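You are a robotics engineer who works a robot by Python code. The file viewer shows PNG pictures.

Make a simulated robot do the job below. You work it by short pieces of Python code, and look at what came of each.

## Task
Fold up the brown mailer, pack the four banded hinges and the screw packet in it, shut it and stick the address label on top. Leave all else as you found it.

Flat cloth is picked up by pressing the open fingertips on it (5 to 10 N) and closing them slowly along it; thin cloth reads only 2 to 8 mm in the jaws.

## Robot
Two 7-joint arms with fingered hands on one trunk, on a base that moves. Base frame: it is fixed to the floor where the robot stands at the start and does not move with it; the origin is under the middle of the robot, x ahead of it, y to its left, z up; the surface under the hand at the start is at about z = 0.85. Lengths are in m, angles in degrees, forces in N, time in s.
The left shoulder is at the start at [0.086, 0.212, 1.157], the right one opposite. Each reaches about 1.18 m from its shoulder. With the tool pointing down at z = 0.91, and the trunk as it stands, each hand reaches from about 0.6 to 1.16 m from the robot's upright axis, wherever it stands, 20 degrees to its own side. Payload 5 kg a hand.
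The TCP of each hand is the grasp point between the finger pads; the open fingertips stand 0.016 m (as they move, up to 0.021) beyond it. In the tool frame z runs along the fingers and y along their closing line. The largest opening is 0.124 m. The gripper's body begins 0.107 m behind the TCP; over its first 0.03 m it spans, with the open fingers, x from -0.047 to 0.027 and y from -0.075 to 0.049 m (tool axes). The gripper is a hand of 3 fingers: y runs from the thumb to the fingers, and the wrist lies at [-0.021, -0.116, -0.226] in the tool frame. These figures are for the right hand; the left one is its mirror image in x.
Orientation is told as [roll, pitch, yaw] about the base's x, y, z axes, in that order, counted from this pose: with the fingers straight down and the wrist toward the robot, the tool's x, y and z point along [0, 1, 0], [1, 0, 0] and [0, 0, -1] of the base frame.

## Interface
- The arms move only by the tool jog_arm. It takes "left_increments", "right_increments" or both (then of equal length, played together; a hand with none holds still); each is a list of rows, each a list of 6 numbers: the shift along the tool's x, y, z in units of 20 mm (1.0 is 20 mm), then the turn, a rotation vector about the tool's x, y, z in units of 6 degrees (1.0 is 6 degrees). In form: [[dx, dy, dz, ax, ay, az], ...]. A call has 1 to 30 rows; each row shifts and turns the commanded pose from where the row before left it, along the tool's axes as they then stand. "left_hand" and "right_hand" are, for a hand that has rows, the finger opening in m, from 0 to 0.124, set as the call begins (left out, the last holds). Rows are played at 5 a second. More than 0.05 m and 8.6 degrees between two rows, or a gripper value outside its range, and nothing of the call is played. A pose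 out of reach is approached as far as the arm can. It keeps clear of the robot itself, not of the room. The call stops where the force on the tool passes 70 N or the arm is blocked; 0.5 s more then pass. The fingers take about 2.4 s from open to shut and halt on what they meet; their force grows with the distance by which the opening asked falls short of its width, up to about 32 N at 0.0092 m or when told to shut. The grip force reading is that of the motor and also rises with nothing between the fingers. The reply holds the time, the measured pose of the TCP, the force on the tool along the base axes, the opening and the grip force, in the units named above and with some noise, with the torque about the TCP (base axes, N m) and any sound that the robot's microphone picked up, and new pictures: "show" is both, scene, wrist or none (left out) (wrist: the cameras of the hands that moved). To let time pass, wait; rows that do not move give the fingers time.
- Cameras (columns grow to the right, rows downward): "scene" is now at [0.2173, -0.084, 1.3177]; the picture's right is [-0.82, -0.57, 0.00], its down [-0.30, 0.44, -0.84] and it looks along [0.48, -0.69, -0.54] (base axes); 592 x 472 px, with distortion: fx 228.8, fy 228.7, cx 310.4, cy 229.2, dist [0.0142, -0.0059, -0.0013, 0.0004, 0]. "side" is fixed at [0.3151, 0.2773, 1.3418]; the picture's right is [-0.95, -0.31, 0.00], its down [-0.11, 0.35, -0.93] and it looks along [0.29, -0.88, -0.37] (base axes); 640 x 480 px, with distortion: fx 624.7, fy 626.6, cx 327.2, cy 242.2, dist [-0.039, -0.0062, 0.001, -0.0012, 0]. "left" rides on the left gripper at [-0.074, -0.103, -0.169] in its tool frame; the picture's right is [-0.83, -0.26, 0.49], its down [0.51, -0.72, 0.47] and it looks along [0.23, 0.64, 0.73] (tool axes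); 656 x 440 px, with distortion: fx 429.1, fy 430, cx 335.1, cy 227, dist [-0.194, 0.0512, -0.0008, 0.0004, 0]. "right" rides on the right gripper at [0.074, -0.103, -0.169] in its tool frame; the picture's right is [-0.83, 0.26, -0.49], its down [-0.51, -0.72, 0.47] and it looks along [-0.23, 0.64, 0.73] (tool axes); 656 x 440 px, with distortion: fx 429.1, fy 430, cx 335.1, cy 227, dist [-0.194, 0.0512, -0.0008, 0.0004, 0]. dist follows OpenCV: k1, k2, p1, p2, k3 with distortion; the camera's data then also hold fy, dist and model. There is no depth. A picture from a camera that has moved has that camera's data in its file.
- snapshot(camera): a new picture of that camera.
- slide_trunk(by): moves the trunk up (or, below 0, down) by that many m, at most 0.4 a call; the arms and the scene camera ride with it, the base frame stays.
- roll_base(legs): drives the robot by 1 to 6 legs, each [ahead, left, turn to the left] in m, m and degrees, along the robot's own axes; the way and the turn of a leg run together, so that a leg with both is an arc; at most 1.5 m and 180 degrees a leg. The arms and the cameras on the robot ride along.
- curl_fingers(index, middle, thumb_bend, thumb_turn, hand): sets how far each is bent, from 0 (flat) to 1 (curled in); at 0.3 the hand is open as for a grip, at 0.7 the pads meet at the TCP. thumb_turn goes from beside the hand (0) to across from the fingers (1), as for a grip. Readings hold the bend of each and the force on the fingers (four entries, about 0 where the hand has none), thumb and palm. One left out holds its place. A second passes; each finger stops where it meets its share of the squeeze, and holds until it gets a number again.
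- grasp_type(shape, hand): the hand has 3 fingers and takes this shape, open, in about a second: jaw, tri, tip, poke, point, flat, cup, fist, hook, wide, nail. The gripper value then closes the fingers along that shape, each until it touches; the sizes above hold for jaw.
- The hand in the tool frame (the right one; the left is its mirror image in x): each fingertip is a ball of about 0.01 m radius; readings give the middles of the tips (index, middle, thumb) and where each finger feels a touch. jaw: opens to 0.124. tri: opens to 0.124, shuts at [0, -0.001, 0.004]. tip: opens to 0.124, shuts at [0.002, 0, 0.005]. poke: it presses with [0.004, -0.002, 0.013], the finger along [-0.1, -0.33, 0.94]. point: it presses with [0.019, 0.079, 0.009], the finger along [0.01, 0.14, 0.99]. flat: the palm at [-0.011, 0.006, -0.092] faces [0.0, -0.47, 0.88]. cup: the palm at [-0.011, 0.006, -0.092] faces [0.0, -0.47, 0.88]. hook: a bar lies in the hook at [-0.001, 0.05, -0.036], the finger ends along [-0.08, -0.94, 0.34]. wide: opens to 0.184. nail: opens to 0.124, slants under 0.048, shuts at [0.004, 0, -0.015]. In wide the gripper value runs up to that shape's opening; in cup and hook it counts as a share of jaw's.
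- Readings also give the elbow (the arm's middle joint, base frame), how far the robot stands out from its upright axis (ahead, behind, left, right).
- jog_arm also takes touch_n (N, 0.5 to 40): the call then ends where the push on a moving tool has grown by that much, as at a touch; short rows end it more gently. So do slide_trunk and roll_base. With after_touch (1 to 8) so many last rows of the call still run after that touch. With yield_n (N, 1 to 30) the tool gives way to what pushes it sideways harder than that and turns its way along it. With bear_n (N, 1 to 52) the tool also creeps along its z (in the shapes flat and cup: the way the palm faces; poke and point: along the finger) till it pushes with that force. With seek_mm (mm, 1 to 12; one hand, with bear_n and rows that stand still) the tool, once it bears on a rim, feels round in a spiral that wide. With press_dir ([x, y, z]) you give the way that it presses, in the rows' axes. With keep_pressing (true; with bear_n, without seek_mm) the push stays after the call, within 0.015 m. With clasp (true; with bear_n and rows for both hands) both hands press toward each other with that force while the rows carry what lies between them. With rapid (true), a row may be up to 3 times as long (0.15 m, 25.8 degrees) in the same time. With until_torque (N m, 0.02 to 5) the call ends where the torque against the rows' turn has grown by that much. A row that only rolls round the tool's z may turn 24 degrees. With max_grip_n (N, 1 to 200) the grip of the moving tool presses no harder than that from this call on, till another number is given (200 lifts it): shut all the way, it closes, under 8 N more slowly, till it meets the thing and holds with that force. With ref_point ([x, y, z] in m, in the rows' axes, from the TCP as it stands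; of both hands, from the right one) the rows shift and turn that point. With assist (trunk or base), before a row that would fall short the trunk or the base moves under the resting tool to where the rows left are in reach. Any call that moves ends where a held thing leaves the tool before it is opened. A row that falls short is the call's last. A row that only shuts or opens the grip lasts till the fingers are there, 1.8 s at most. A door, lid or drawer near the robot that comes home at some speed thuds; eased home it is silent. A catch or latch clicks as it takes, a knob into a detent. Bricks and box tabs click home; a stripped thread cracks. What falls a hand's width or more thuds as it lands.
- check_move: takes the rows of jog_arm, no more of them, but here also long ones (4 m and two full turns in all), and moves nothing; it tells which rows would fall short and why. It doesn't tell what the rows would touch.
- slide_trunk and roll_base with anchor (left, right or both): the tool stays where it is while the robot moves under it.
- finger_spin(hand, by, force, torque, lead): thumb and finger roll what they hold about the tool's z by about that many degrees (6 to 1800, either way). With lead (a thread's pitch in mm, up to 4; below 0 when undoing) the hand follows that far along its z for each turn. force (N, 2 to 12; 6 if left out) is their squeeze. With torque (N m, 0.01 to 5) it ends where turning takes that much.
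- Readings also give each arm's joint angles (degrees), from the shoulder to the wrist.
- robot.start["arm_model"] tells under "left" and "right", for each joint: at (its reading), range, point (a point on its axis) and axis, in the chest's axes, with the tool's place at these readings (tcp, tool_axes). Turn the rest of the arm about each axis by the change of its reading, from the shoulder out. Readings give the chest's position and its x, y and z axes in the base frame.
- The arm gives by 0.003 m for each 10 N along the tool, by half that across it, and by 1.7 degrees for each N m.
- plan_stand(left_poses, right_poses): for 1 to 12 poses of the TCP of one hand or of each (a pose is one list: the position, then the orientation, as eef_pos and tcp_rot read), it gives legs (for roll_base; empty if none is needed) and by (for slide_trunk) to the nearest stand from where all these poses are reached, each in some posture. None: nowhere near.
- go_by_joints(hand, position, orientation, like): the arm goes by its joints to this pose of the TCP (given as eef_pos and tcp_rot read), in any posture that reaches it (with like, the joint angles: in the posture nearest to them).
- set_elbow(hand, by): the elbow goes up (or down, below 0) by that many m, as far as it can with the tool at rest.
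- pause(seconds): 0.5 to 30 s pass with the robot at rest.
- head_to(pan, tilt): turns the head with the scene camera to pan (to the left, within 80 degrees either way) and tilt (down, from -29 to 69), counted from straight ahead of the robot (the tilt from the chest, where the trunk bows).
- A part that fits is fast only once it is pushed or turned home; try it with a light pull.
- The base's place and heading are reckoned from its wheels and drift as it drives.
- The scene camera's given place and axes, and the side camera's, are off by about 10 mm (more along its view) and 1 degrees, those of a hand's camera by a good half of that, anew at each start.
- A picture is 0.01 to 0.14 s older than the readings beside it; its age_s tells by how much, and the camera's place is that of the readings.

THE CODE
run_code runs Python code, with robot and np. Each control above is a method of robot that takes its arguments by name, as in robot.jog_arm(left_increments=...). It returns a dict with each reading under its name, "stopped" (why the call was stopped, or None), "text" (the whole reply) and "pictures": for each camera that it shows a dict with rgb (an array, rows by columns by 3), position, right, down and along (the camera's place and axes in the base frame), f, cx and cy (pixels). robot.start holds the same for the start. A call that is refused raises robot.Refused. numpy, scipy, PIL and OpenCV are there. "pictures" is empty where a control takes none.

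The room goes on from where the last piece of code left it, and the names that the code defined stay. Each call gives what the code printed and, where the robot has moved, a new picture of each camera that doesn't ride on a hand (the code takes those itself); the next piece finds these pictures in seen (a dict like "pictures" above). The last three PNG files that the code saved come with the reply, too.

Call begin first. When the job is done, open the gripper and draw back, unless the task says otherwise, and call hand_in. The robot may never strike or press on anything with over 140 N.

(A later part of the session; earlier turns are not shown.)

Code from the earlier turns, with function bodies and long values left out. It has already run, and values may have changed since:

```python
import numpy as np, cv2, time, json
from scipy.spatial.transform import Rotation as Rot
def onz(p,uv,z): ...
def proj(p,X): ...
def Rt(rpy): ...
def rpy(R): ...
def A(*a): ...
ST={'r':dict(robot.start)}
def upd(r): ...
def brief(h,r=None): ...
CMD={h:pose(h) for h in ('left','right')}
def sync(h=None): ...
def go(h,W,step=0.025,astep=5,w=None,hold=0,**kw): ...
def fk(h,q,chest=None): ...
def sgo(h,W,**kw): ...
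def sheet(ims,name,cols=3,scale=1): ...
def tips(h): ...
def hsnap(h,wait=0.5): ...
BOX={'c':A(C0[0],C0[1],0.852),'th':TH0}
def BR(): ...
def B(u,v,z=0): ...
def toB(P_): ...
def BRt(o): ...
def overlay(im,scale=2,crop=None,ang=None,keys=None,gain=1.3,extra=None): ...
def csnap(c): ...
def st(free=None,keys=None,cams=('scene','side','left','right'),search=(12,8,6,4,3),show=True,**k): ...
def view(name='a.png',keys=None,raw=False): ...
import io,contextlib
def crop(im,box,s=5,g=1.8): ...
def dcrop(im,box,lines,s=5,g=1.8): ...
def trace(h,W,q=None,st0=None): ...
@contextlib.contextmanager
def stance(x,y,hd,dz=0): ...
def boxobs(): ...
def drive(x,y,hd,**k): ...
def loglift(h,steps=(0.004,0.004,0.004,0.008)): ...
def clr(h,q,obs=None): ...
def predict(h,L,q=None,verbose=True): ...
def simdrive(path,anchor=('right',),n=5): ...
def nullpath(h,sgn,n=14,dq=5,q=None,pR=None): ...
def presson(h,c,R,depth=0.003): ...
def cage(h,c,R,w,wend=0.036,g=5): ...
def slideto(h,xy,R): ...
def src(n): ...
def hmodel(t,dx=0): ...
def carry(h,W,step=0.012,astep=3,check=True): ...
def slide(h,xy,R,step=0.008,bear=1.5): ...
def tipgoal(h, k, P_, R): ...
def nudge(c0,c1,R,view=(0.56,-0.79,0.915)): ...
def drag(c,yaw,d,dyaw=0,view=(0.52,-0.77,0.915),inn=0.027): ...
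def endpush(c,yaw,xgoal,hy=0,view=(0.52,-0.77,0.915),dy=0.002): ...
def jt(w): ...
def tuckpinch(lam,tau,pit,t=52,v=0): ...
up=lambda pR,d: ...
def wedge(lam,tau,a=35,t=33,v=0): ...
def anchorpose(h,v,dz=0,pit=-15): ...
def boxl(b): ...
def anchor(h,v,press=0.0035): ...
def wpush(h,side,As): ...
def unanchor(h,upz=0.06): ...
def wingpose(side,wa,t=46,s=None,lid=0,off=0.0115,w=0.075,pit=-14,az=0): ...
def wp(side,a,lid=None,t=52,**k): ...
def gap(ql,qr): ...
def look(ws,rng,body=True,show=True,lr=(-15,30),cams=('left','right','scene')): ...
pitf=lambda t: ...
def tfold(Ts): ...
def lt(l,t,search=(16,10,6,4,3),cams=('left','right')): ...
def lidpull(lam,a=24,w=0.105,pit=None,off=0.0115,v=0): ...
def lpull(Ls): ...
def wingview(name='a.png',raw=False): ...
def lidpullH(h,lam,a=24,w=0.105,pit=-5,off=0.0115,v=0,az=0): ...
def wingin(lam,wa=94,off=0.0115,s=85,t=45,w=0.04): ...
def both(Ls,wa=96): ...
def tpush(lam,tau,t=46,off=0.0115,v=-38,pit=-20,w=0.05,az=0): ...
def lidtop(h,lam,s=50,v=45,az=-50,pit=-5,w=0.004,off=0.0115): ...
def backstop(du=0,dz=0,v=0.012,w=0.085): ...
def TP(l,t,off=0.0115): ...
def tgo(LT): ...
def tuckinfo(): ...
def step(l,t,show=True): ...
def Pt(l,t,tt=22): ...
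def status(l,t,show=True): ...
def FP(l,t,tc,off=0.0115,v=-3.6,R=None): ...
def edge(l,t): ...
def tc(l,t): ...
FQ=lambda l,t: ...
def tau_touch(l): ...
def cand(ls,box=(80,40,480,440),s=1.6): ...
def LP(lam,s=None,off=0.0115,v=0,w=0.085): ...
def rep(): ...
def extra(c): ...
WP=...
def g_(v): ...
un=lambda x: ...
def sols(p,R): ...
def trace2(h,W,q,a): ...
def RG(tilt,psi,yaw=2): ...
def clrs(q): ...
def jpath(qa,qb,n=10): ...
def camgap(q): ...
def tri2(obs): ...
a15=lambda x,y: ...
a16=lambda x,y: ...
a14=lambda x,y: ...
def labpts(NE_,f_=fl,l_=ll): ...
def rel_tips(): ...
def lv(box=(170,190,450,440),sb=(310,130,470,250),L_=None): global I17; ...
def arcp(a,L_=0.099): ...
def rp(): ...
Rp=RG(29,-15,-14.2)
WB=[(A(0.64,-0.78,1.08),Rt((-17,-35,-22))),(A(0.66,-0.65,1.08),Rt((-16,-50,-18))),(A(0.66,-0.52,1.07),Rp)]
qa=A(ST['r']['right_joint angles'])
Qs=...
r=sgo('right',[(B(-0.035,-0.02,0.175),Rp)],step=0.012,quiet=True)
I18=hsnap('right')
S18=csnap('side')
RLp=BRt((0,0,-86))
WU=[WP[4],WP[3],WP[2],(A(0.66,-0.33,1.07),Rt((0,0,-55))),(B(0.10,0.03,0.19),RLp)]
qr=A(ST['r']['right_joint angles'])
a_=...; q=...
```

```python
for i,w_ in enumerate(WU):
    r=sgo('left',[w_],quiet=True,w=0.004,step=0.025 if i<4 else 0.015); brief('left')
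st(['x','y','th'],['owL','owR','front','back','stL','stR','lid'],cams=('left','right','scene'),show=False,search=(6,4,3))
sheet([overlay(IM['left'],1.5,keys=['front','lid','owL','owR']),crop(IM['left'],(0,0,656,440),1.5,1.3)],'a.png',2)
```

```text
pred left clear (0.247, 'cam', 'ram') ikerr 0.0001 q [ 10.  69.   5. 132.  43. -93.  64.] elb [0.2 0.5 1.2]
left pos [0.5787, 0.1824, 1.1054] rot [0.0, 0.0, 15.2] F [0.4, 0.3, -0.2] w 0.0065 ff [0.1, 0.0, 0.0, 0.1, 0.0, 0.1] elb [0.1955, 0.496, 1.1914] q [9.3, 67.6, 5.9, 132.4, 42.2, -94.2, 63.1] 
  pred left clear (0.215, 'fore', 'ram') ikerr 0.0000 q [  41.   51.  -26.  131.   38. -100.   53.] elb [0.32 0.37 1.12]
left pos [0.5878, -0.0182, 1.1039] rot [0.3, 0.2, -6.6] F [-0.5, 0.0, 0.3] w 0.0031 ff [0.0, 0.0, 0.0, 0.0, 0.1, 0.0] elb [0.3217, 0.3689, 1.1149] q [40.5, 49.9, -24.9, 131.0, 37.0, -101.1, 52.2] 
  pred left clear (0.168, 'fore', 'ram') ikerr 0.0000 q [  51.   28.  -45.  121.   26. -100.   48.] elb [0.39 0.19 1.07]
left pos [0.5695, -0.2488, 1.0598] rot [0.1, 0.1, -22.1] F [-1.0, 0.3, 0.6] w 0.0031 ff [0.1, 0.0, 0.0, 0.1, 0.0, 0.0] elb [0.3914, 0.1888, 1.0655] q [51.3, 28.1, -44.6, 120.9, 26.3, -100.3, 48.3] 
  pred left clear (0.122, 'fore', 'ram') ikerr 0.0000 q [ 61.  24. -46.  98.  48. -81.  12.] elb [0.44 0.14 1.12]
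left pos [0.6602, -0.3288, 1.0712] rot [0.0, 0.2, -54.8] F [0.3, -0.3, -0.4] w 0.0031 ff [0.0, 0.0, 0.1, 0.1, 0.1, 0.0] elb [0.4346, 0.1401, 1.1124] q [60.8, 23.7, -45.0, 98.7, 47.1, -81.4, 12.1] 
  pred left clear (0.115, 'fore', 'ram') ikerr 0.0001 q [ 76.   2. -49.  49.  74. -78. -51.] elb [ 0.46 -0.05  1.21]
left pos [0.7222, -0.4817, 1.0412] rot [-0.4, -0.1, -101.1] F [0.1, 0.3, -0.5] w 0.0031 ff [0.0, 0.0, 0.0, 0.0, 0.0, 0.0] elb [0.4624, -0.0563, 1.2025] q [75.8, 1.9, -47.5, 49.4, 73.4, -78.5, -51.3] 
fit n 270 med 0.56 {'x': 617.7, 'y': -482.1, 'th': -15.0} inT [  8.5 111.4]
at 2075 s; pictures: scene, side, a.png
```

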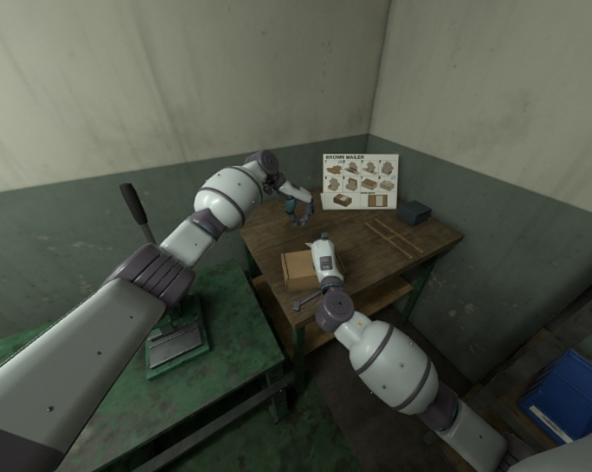

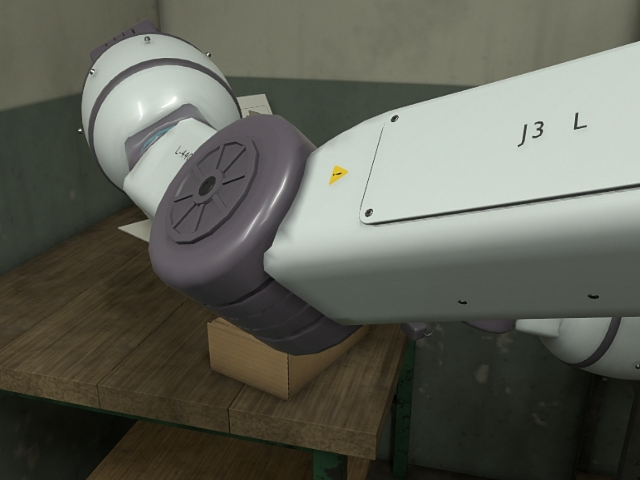

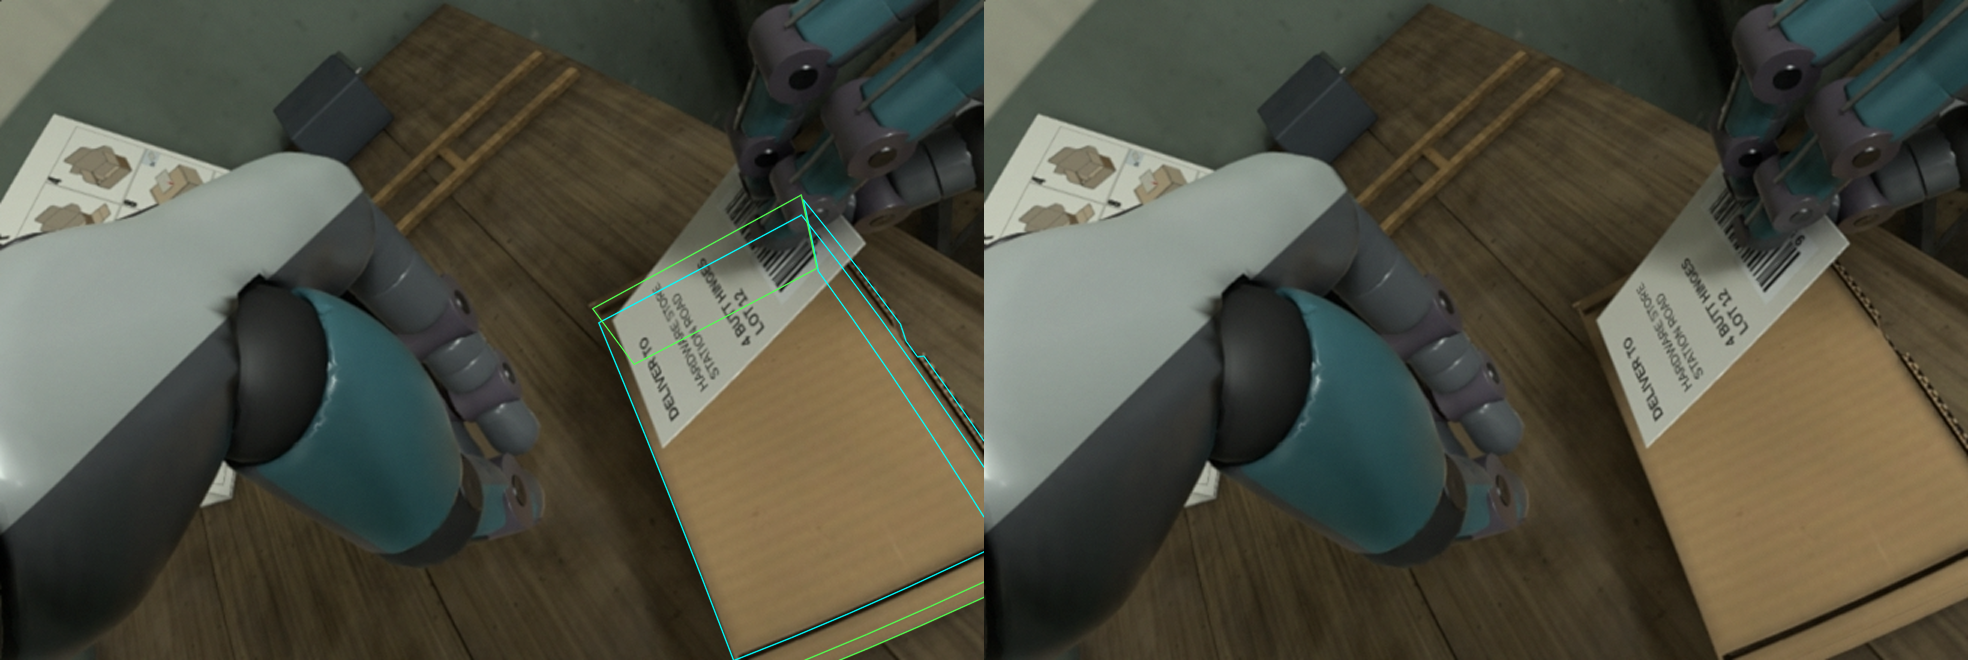

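```python
from scipy.optimize import least_squares
def labX(x,L_=0.116,W_=0.075):
    Rl=BR()@Rot.from_euler('ZYX',x[3:6],degrees=True).as_matrix(); c=B(*(A(x[:3])/1000))
    return c+A([(L_/2,W_/2,0),(L_/2,-W_/2,0),(-L_/2,-W_/2,0),(-L_/2,W_/2,0)])@Rl.T   # FL FR NR NL
def labfit(obs,x0,size=False):
    def f(x):
        X_=labX(x,*(x[6:8]/1000)) if size else labX(x)
        return np.concatenate([proj(im,X_[k])[0]-A(uv) for im,k,uv in obs])
    s=least_squares(f,np.r_[x0,116,75] if size else A(x0)); print('lab',s.x.round(1),'res',s.fun.round(1)); print((toB(labX(s.x))*1000).round(1).tolist()); return s.x
l_=lambda x,y:A(x-984,y)/1.5-0.5; r_=lambda x,y:A(x,y)/3+A(130,190)-0.5
obs=[(IM['left'],0,l_(1647,446)),(IM['left'],1,l_(1597,320)),(IM['left'],3,l_(1848,242)),(I18,0,r_(190,381)),(I18,1,r_(450,571)),(I18,3,r_(554,213))]
xl=labfit(obs,[5,-20,150,0,30,0],True); xl=labfit(obs,[5,-20,150,0,30,0])
print((toB(tips('right'))*1000).round(1).tolist())
cl=lambda X_:[(np.r_[X_,X_[:1]],(255,0,0))]
sheet([dcrop(IM['left'],(370,70,630,330),cl(labX(xl)),3.6,1.3),dcrop(IM['right'],(170,220,430,440),cl(labX(xl)),3.6,1.8)],'a.png',2)
```

```text
lab [  6.4 -24.8 149.1   2.   32.4   4.6 113.4  76.5] res [ 0.5  0.4 -0.7 -1.1  0.1  0.3  1.   0.1 -1.5  0.3  0.1 -0.2]
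[[55.7, 14.4, 120.6], [55.1, -60.5, 115.5], [-42.8, -63.9, 177.6], [-42.2, 10.9, 182.7]]
lab [  6.4 -24.5 149.1   1.1  32.4   3.9] res [-1.6  0.4 -1.2 -0.2  1.8 -0.3  1.   2.2 -2.4  0.2  0.7 -0.9]
[[56.0, 13.9, 120.1], [54.7, -61.0, 115.8], [-43.2, -62.8, 178.0], [-41.9, 12.0, 182.3]]
[[-24.0, -13.3, 177.6], [-31.3, -35.7, 179.9], [-35.7, -21.1, 165.2]]
at 2075 s; pictures: a.png
```

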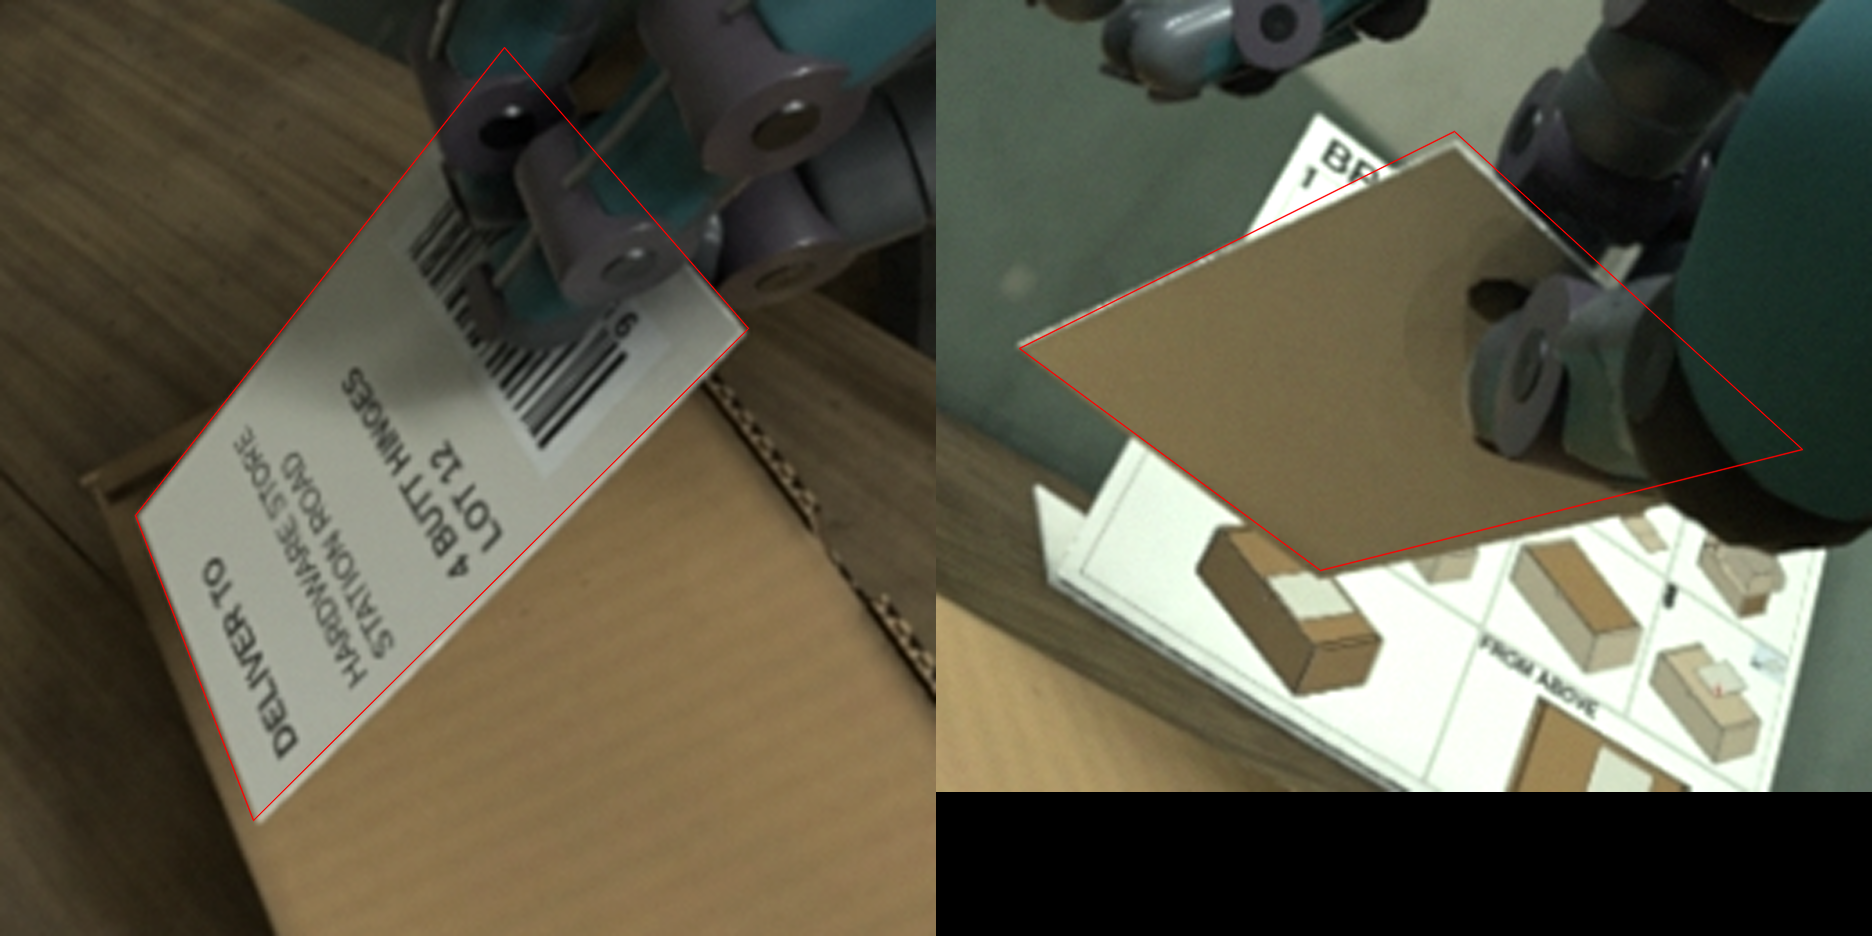

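```python
def labT(x): return B(*(A(x[:3])/1000)),BR()@Rot.from_euler('ZYX',x[3:6],degrees=True).as_matrix()
def labx(c,Rl): return np.r_[toB(c)*1000,Rot.from_matrix(BR().T@Rl).as_euler('ZYX',degrees=True)]
def handfor(xt,xn):
    c0,Q0=labT(xn); c1,Q1=labT(xt); p,R=CMD['right']; D=Q1@Q0.T
    return (c1+D@(p-c0),D@R)
def lab_at(pit,zf,uf=59,v=-20.6): 
    a=np.radians(pit); return A(uf-58*np.cos(a),v,zf+58*np.sin(a),0,pit,0)
xt=lab_at(31.5,78); w_=handfor(xt,xl); print(rpy(w_[1]).round(1)); trace('right',[w_])
r=go('right',[w_],step=0.006,astep=1,quiet=True); rp(); brief('right')
r=sgo('left',[(B(0.10,0.02,0.145),RLp)],step=0.01,quiet=True)
st(['x','y','th'],['owL','owR','front','back','stL','stR','lid'],cams=('left','right','scene'),show=False,search=(4,3))
def lshow(x,bl=(370,110,656,396),br=(130,200,430,440)):
    sheet([dcrop(IM['left'],bl,cl(labX(x)),950/(bl[2]-bl[0]),1.3),dcrop(IM['right'],br,cl(labX(x)),950/(br[2]-br[0]),1.8)],'a.png',2)
lshow(xt)
```

```text
[-22.  -61.7  -7. ]
   [-31.0, -17.0, 133.0] (0.085, 'cam', 'table') 0.0 [15.0, 28.0, -32.0, 111.0, -68.0, -45.0, 76.0] [-0.07, -0.54, 0.94]
[0.5837, -0.4918, 0.9863] F [0.07, 0.12, -0.07] w 0.0 [6.1, 4.2, 0.0, 0.0, 10.1, 0.0] [[0.0088, -0.0015, 0.0035], [-0.0137, -0.0018, 0.0028], [0.0, -0.0031, 0.0028]] None ['stops so far: 3']
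right pos [0.5837, -0.4918, 0.9863] rot [-21.6, -61.4, -7.3] F [-0.3, -0.5, 0.2] w 0.0 ff [6.1, 4.2, 0.0, 0.0, 10.1, 0.0] elb [-0.0707, -0.5426, 0.9426] q [15.1, 27.7, -31.8, 111.1, -67.3, -45.4, 75.6] 
  pred left clear (0.178, 'fore', 'lv6') ikerr 0.0000 q [ 74.   1. -48.  46.  73. -75. -54.] elb [ 0.45 -0.06  1.19]
fit n 308 med 0.97 {'x': 617.3, 'y': -481.4, 'th': -15.1} inT [  8.1 112.1]
at 2078 s; pictures: scene, side, a.png
```

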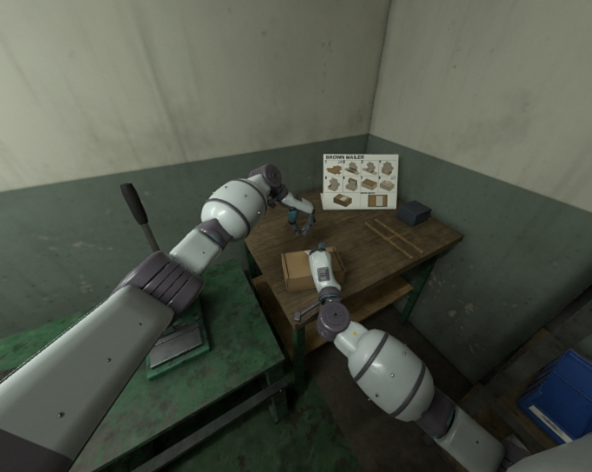

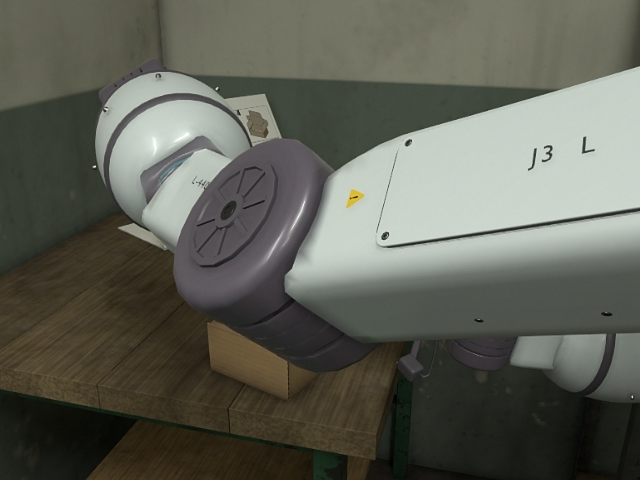

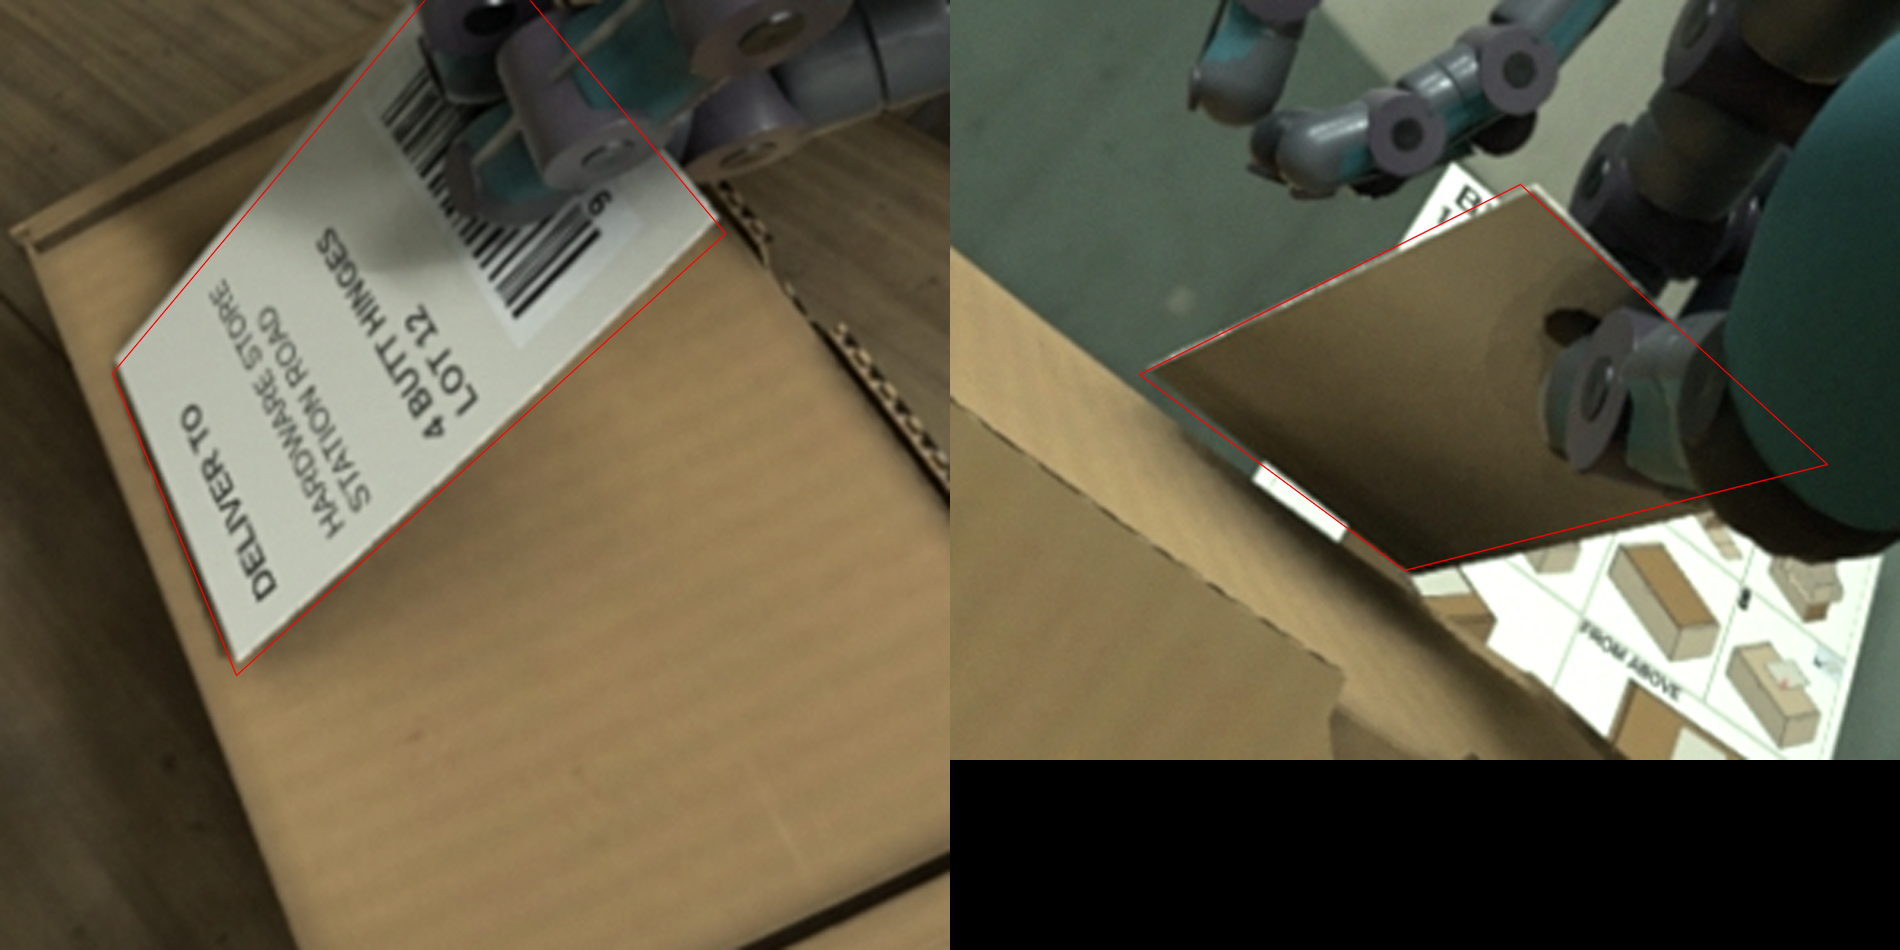

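```python
def cl_(x,y,b=(370,110,656,396)): return A(x,y)/(950/(b[2]-b[0]))+A(b[:2])-0.5
def cr_(x,y,b=(130,200,430,440)): return A(x-950,y)/(950/(b[2]-b[0]))+A(b[:2])-0.5
obs=[(IM['left'],0,cl_(238,662)),(IM['left'],1,cl_(115,362)),(IM['left'],3,cl_(717,218)),(IM['right'],0,cr_(1150,367)),(IM['right'],1,cr_(1412,574)),(IM['right'],3,cr_(1533,186))]
xl=labfit(obs,xt,True); xl=labfit(obs,xt)
for nm,pts,zz in [('back edge',[(32,258),(165,600),(297,945)],73.5),('front wall top',[(722,190),(845,335),(940,470)],73),('side wall inner top R',[(35,240),(300,105)],74),('lid left edge',[(745,945),(945,852)],73)]:
    print(nm,(toB(onz(IM['left'],A([cl_(*p_) for p_ in pts]),BOX['c'][2]+zz/1000))*1000).round(1).tolist())
```

```text
lab [  8.7 -22.3 109.2   0.8  31.3   1.8 113.9  75.8] res [-0.   0.7  0.3  0.2 -0.   0.2  0.4  0.2  0.4 -0.1  0.3  0.1]
[[58.4, 15.9, 80.1], [58.1, -59.1, 78.1], [-41.0, -60.4, 138.3], [-40.8, 14.5, 140.3]]
lab [  8.7 -22.2 109.1   0.1  31.3   1.3] res [-1.7  0.8 -0.4  0.8  1.4 -0.3  0.2  1.7 -0.2  0.1  0.8 -0.5]
[[58.6, 15.4, 79.7], [57.9, -59.6, 78.2], [-41.2, -59.8, 138.5], [-40.5, 15.2, 140.0]]
back edge [[66.6, -102.5, 73.5], [67.1, -5.9, 73.5], [67.0, 65.6, 73.5]]
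front wall top [[-66.3, -30.4, 73.0], [-67.3, 8.9, 73.0], [-66.1, 39.3, 73.0]]
side wall inner top R [[64.2, -106.6, 74.0], [-4.9, -103.0, 74.0]]
lid left edge [[0.8, 94.0, 73.0], [-32.5, 94.0, 73.0]]
at 2078 s; pictures: none, as the robot has not moved
```

```python
du=BR()@A(1,0,0); P0,Rl_=CMD['right']; P0=P0.copy()
def arcd(a,a0=31.3,L_=0.101):
    return (P0+A(0,0,-0.0052)-du*L_*(np.cos(np.radians(a))-np.cos(np.radians(a0)))+A(0,0,L_*(np.sin(np.radians(a))-np.sin(np.radians(a0)))),Rl_)
trace('right',[arcd(31.3),arcd(22),arcd(15),(arcd(15)[0]-0.04*du,Rl_)])
r=go('right',[arcd(31.3),arcd(28),arcd(25),arcd(22),arcd(19)],step=0.002,quiet=True); rp(); print((toB(tips('right'))*1000).round(1).tolist())
st(None,[],cams=('left','right','scene'),show=False)
xt=lab_at(19,73.8,58.3,-22); lshow(xt)
```

```text
[-31.0, -18.0, 128.0] (0.08, 'cam', 'table') 0.0 [15.0, 28.0, -32.0, 110.0, -69.0, -45.0, 77.0] [-0.07, -0.54, 0.94]
   [-38.0, -18.0, 114.0] (0.067, 'cam', 'table') 0.0 [14.0, 27.0, -32.0, 110.0, -71.0, -45.0, 79.0] [-0.08, -0.54, 0.94]
   [-42.0, -18.0, 102.0] (0.057, 'cam', 'table') 0.0 [13.0, 27.0, -32.0, 109.0, -73.0, -45.0, 81.0] [-0.08, -0.54, 0.94]
   [-82.0, -18.0, 102.0] (0.066, 'cam', 'table') 0.0 [9.0, 29.0, -32.0, 113.0, -75.0, -47.0, 81.0] [-0.12, -0.54, 0.94]
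[0.5749, -0.4884, 0.9616] F [-0.3, -0.2, 0.41] w 0.0 [7.6, 2.7, 0.0, 0.0, 9.8, 0.1] [[0.0104, 0.0, 0.0059], [-0.0135, -0.0034, 0.0038], [0.0006, -0.0017, 0.0016]] None ['stops so far: 3']
[[-29.8, -10.7, 112.0], [-37.6, -33.3, 115.1], [-40.8, -18.1, 99.2]]
at 2082 s; pictures: scene, side, a.png
```

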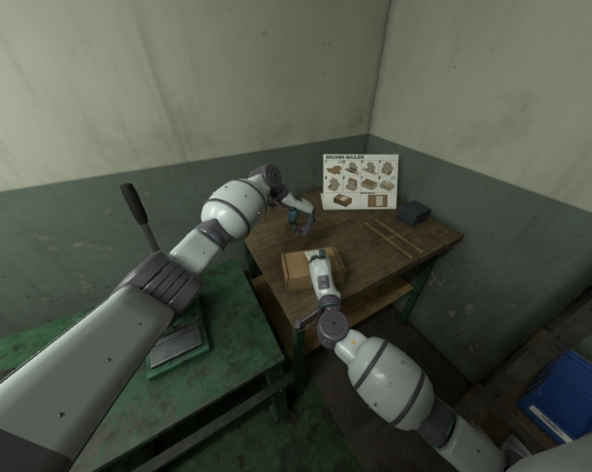

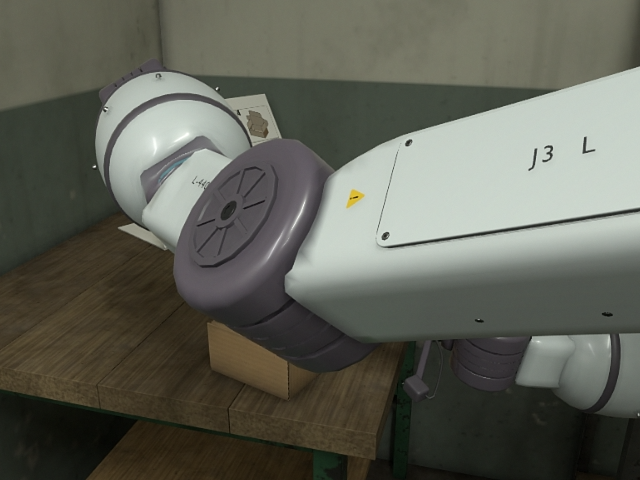

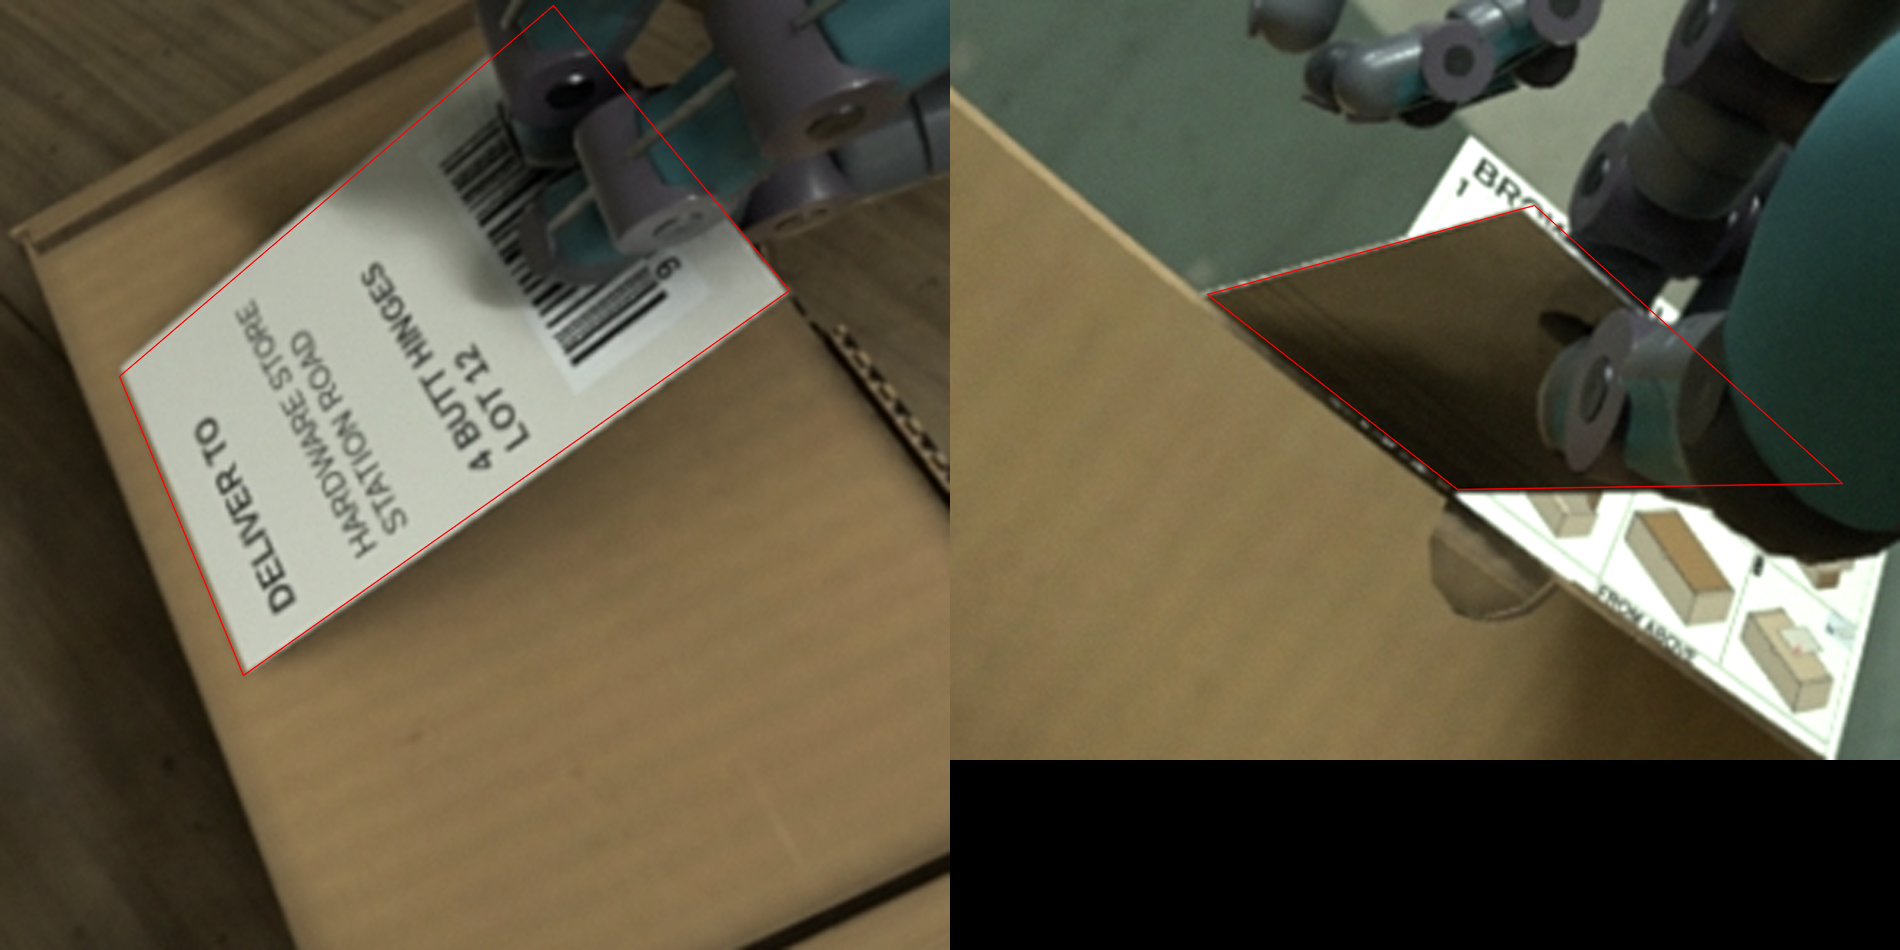

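```python
r=go('right',[arcd(15)],step=0.002,quiet=True); rp(); print((toB(tips('right'))*1000).round(1).tolist())
tl=A(ST['r']['left_fingertips']); print(tl)
def LT(u,v,z,R=RLp,k=0): return (B(u/1000,v/1000,z/1000)-R@tl[k],R)
q=trace('left',[LT(46,-22,115),LT(46,-22,88)]); print(gap(q,A(ST['r']['right_joint angles'])))
r=sgo('left',[LT(46,-22,120),LT(46,-22,96)],step=0.008,quiet=True)
r=go('left',[LT(46,-22,84)],step=0.001,touch_n=1.5,quiet=True); print(r['stopped']); rep(); print((toB(tips('left'))*1000).round(1).tolist(),ST['r'].get('left_touch'))
st(None,[],cams=('left','right','scene'),show=False)
xt=lab_at(15,73.8,58.3,-22); lshow(xt,bl=(250,40,600,390))
```

```text
[0.5733, -0.4876, 0.9548] F [-0.34, -0.01, 0.52] w 0.0 [8.3, 2.5, 0.0, 0.0, 10.1, 0.1] [[0.0101, 0.0002, 0.0069], [-0.0135, -0.0027, 0.0043], [0.0003, -0.0024, 0.0012]] None ['stops so far: 3']
[[-31.5, -10.4, 105.2], [-39.4, -32.9, 108.3], [-42.6, -17.7, 92.4]]
[[-0.0079  0.0121  0.0051]
 [ 0.015   0.0124  0.0053]
 [-0.0002 -0.0122  0.0041]]
   [53.0, -9.0, 120.0] (0.172, 'upper', 'ram') 0.0 [69.0, 2.0, -50.0, 57.0, 69.0, -74.0, -47.0] [0.44, -0.05, 1.15]
   [53.0, -9.0, 93.0] (0.157, 'fore', 'box') 0.0 [67.0, 1.0, -50.0, 55.0, 69.0, -72.0, -49.0] [0.43, -0.05, 1.14]
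(0.198, 'fore', 'cam')
  pred left clear (0.163, 'fore', 'box') ikerr 0.0000 q [ 68.   2. -50.  55.  69. -73. -49.] elb [ 0.44 -0.05  1.14]
left pos [0.6657, -0.5023, 0.948] rot [-0.2, 0.0, -101.0] F [0.1, 0.4, 1.2] w 0.0031 ff [0.8, 0.0, 0.1, 0.0, 0.0, 0.0] elb [0.4369, -0.0451, 1.1378] q [67.6, 2.1, -50.8, 55.7, 69.9, -72.4, -48.4] STOP stopped in row 8 (left hand): the force on the tool changed by as much as was asked
   err mm [-0.3  2.   6.9] deg [0.  0.2 0.1]
stopped in row 8 (left hand): the force on the tool changed by as much as was asked; the commanded pose now lies on the row's line, as far along as the tool got
R [-0.28 -0.11  0.47] [8.6, 2.1, 0.0, 0.1, 10.2, 0.0] L [-0.09 -0.37  0.25] [0.9, 0.0, 0.1, 0.0, 0.0, 0.1] ['stops so far: 3']
[[45.2, -20.2, 90.9], [68.0, -18.8, 90.6], [51.1, 4.6, 91.9]] [[-0.0146, 0.0133, 0.0161], None, None]
at 2089 s; pictures: scene, side, a.png
```

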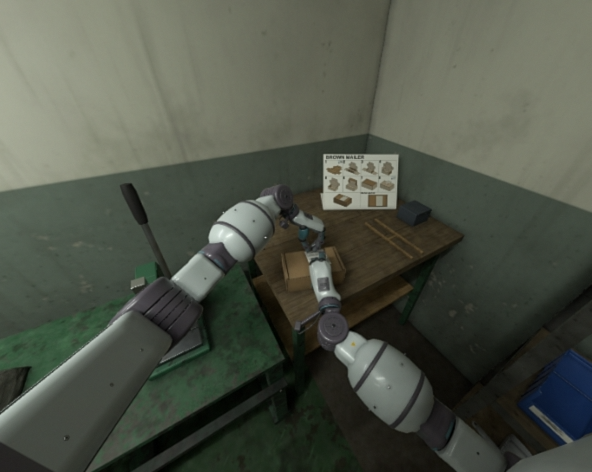

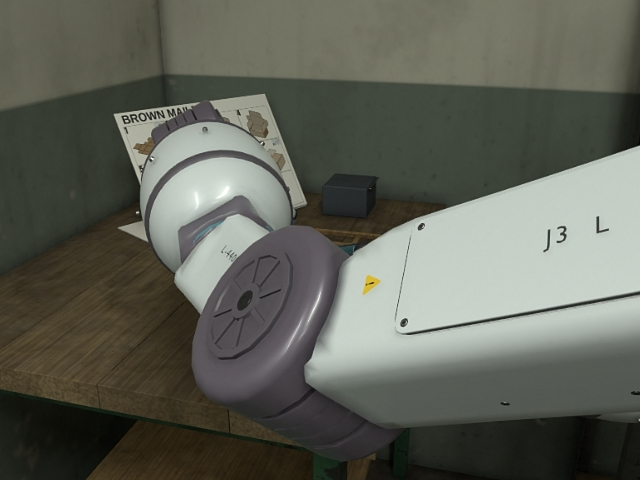

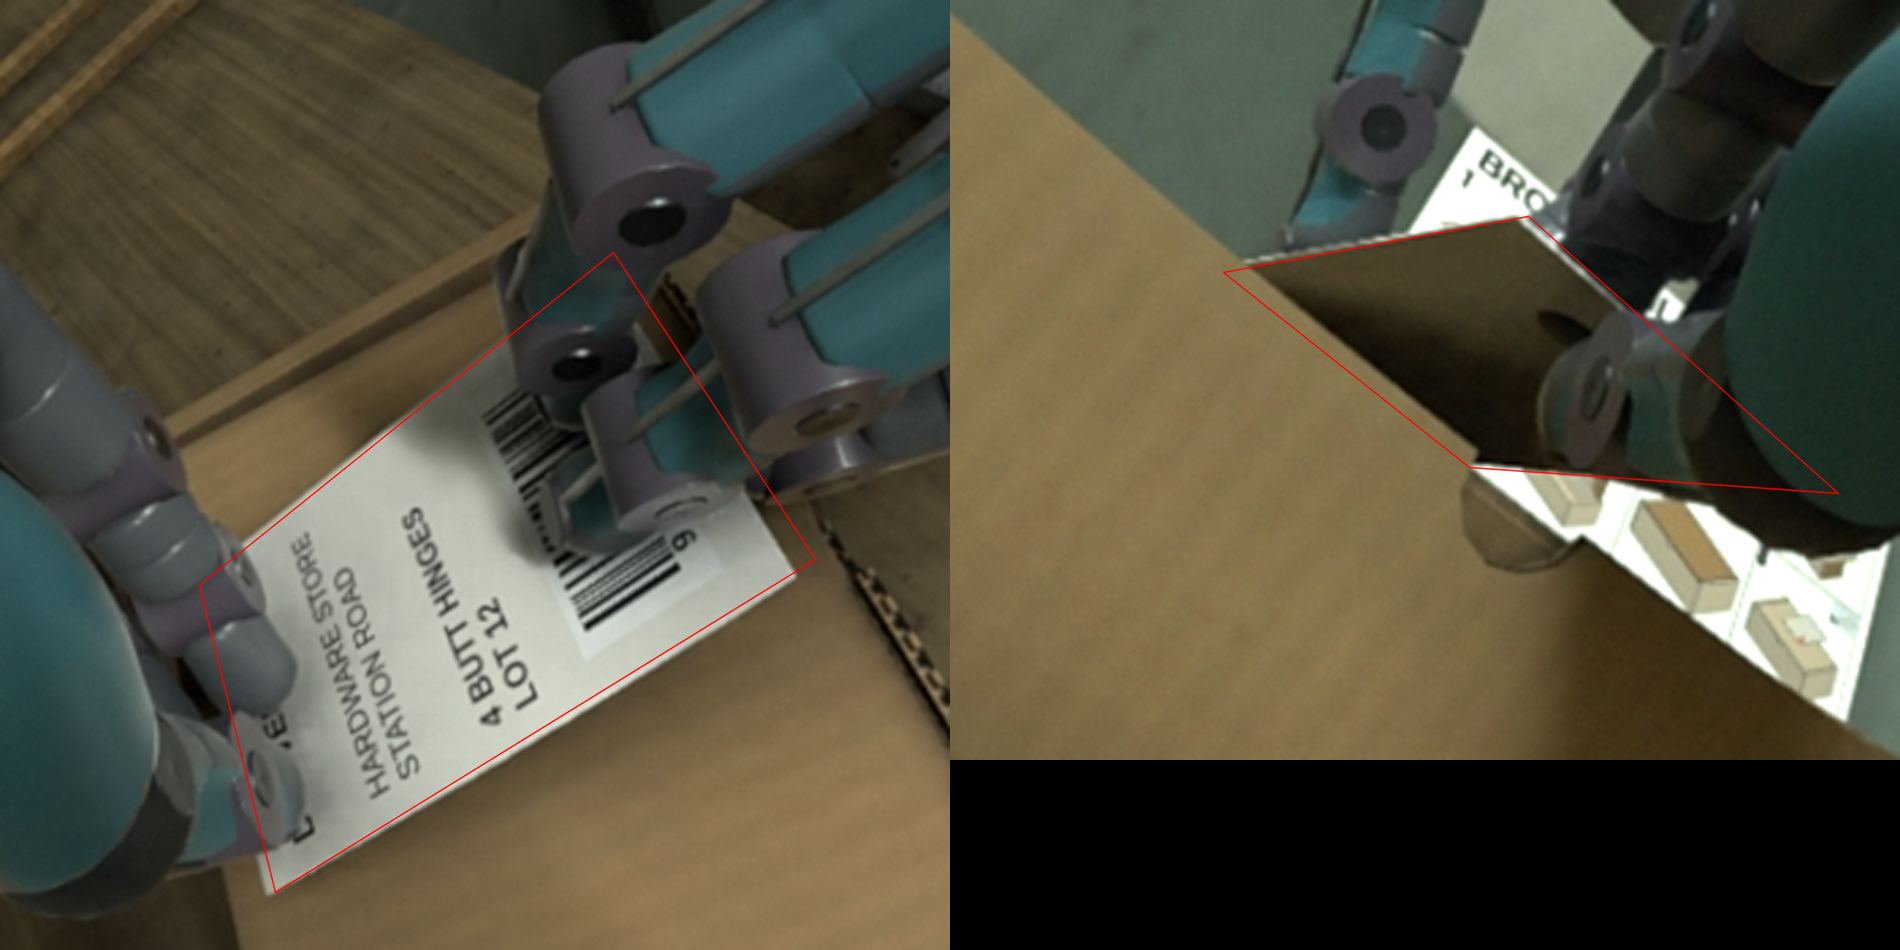

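```python
r=upd(robot.jog_arm(left_increments=[[0]*6]*4,bear_n=2.5,keep_pressing=True)); sync('left'); print(r['stopped'],r['left_eef_pos']); rep()
pR=CMD['right'][0].copy()
r=go('right',[(pR,None)],w=0.010,hold=3,quiet=True); print(r['stopped']); rep()
r=go('right',[(pR-0.032*du,None)],step=0.002,quiet=True); print(r['stopped']); rep(); print((toB(tips('left'))*1000).round(1).tolist(),(toB(tips('right'))*1000).round(1).tolist())
st(None,[],cams=('left','right','scene'),show=False)
xt=lab_at(-1,73.8,58.3,-22); lshow(xt,bl=(250,60,600,410))
```

```text
None [0.6668, -0.5025, 0.9478]
R [-0.45 -0.18  0.22] [8.7, 1.7, 0.0, 0.0, 10.4, 0.0] L [ 0.28 -0.36  3.78] [3.6, 0.0, 0.0, 0.0, 0.0, 0.0] ['stops so far: 3']
None
R [-0.41  0.07 -0.07] [0.0, 0.0, 0.0, 0.1, 0.6, 0.0] L [ 0.38 -0.84  2.14] [2.5, 0.1, 0.0, 0.0, 0.1, 0.1] ['stops so far: 3']
None
R [-0.03 -0.14  0.01] [0.0, 0.1, 0.1, 0.0, 0.0, 0.0] L [0.25 0.13 2.42] [0.1, 0.0, 0.0, 0.1, 2.2, 0.0] ['stops so far: 3']
[[45.0, -19.6, 86.2], [69.1, -19.3, 86.0], [51.9, 4.9, 87.4]] [[-59.1, -8.6, 111.3], [-64.6, -32.6, 116.5], [-77.6, -19.5, 86.1]]
at 2097 s; pictures: scene, side, a.png
```

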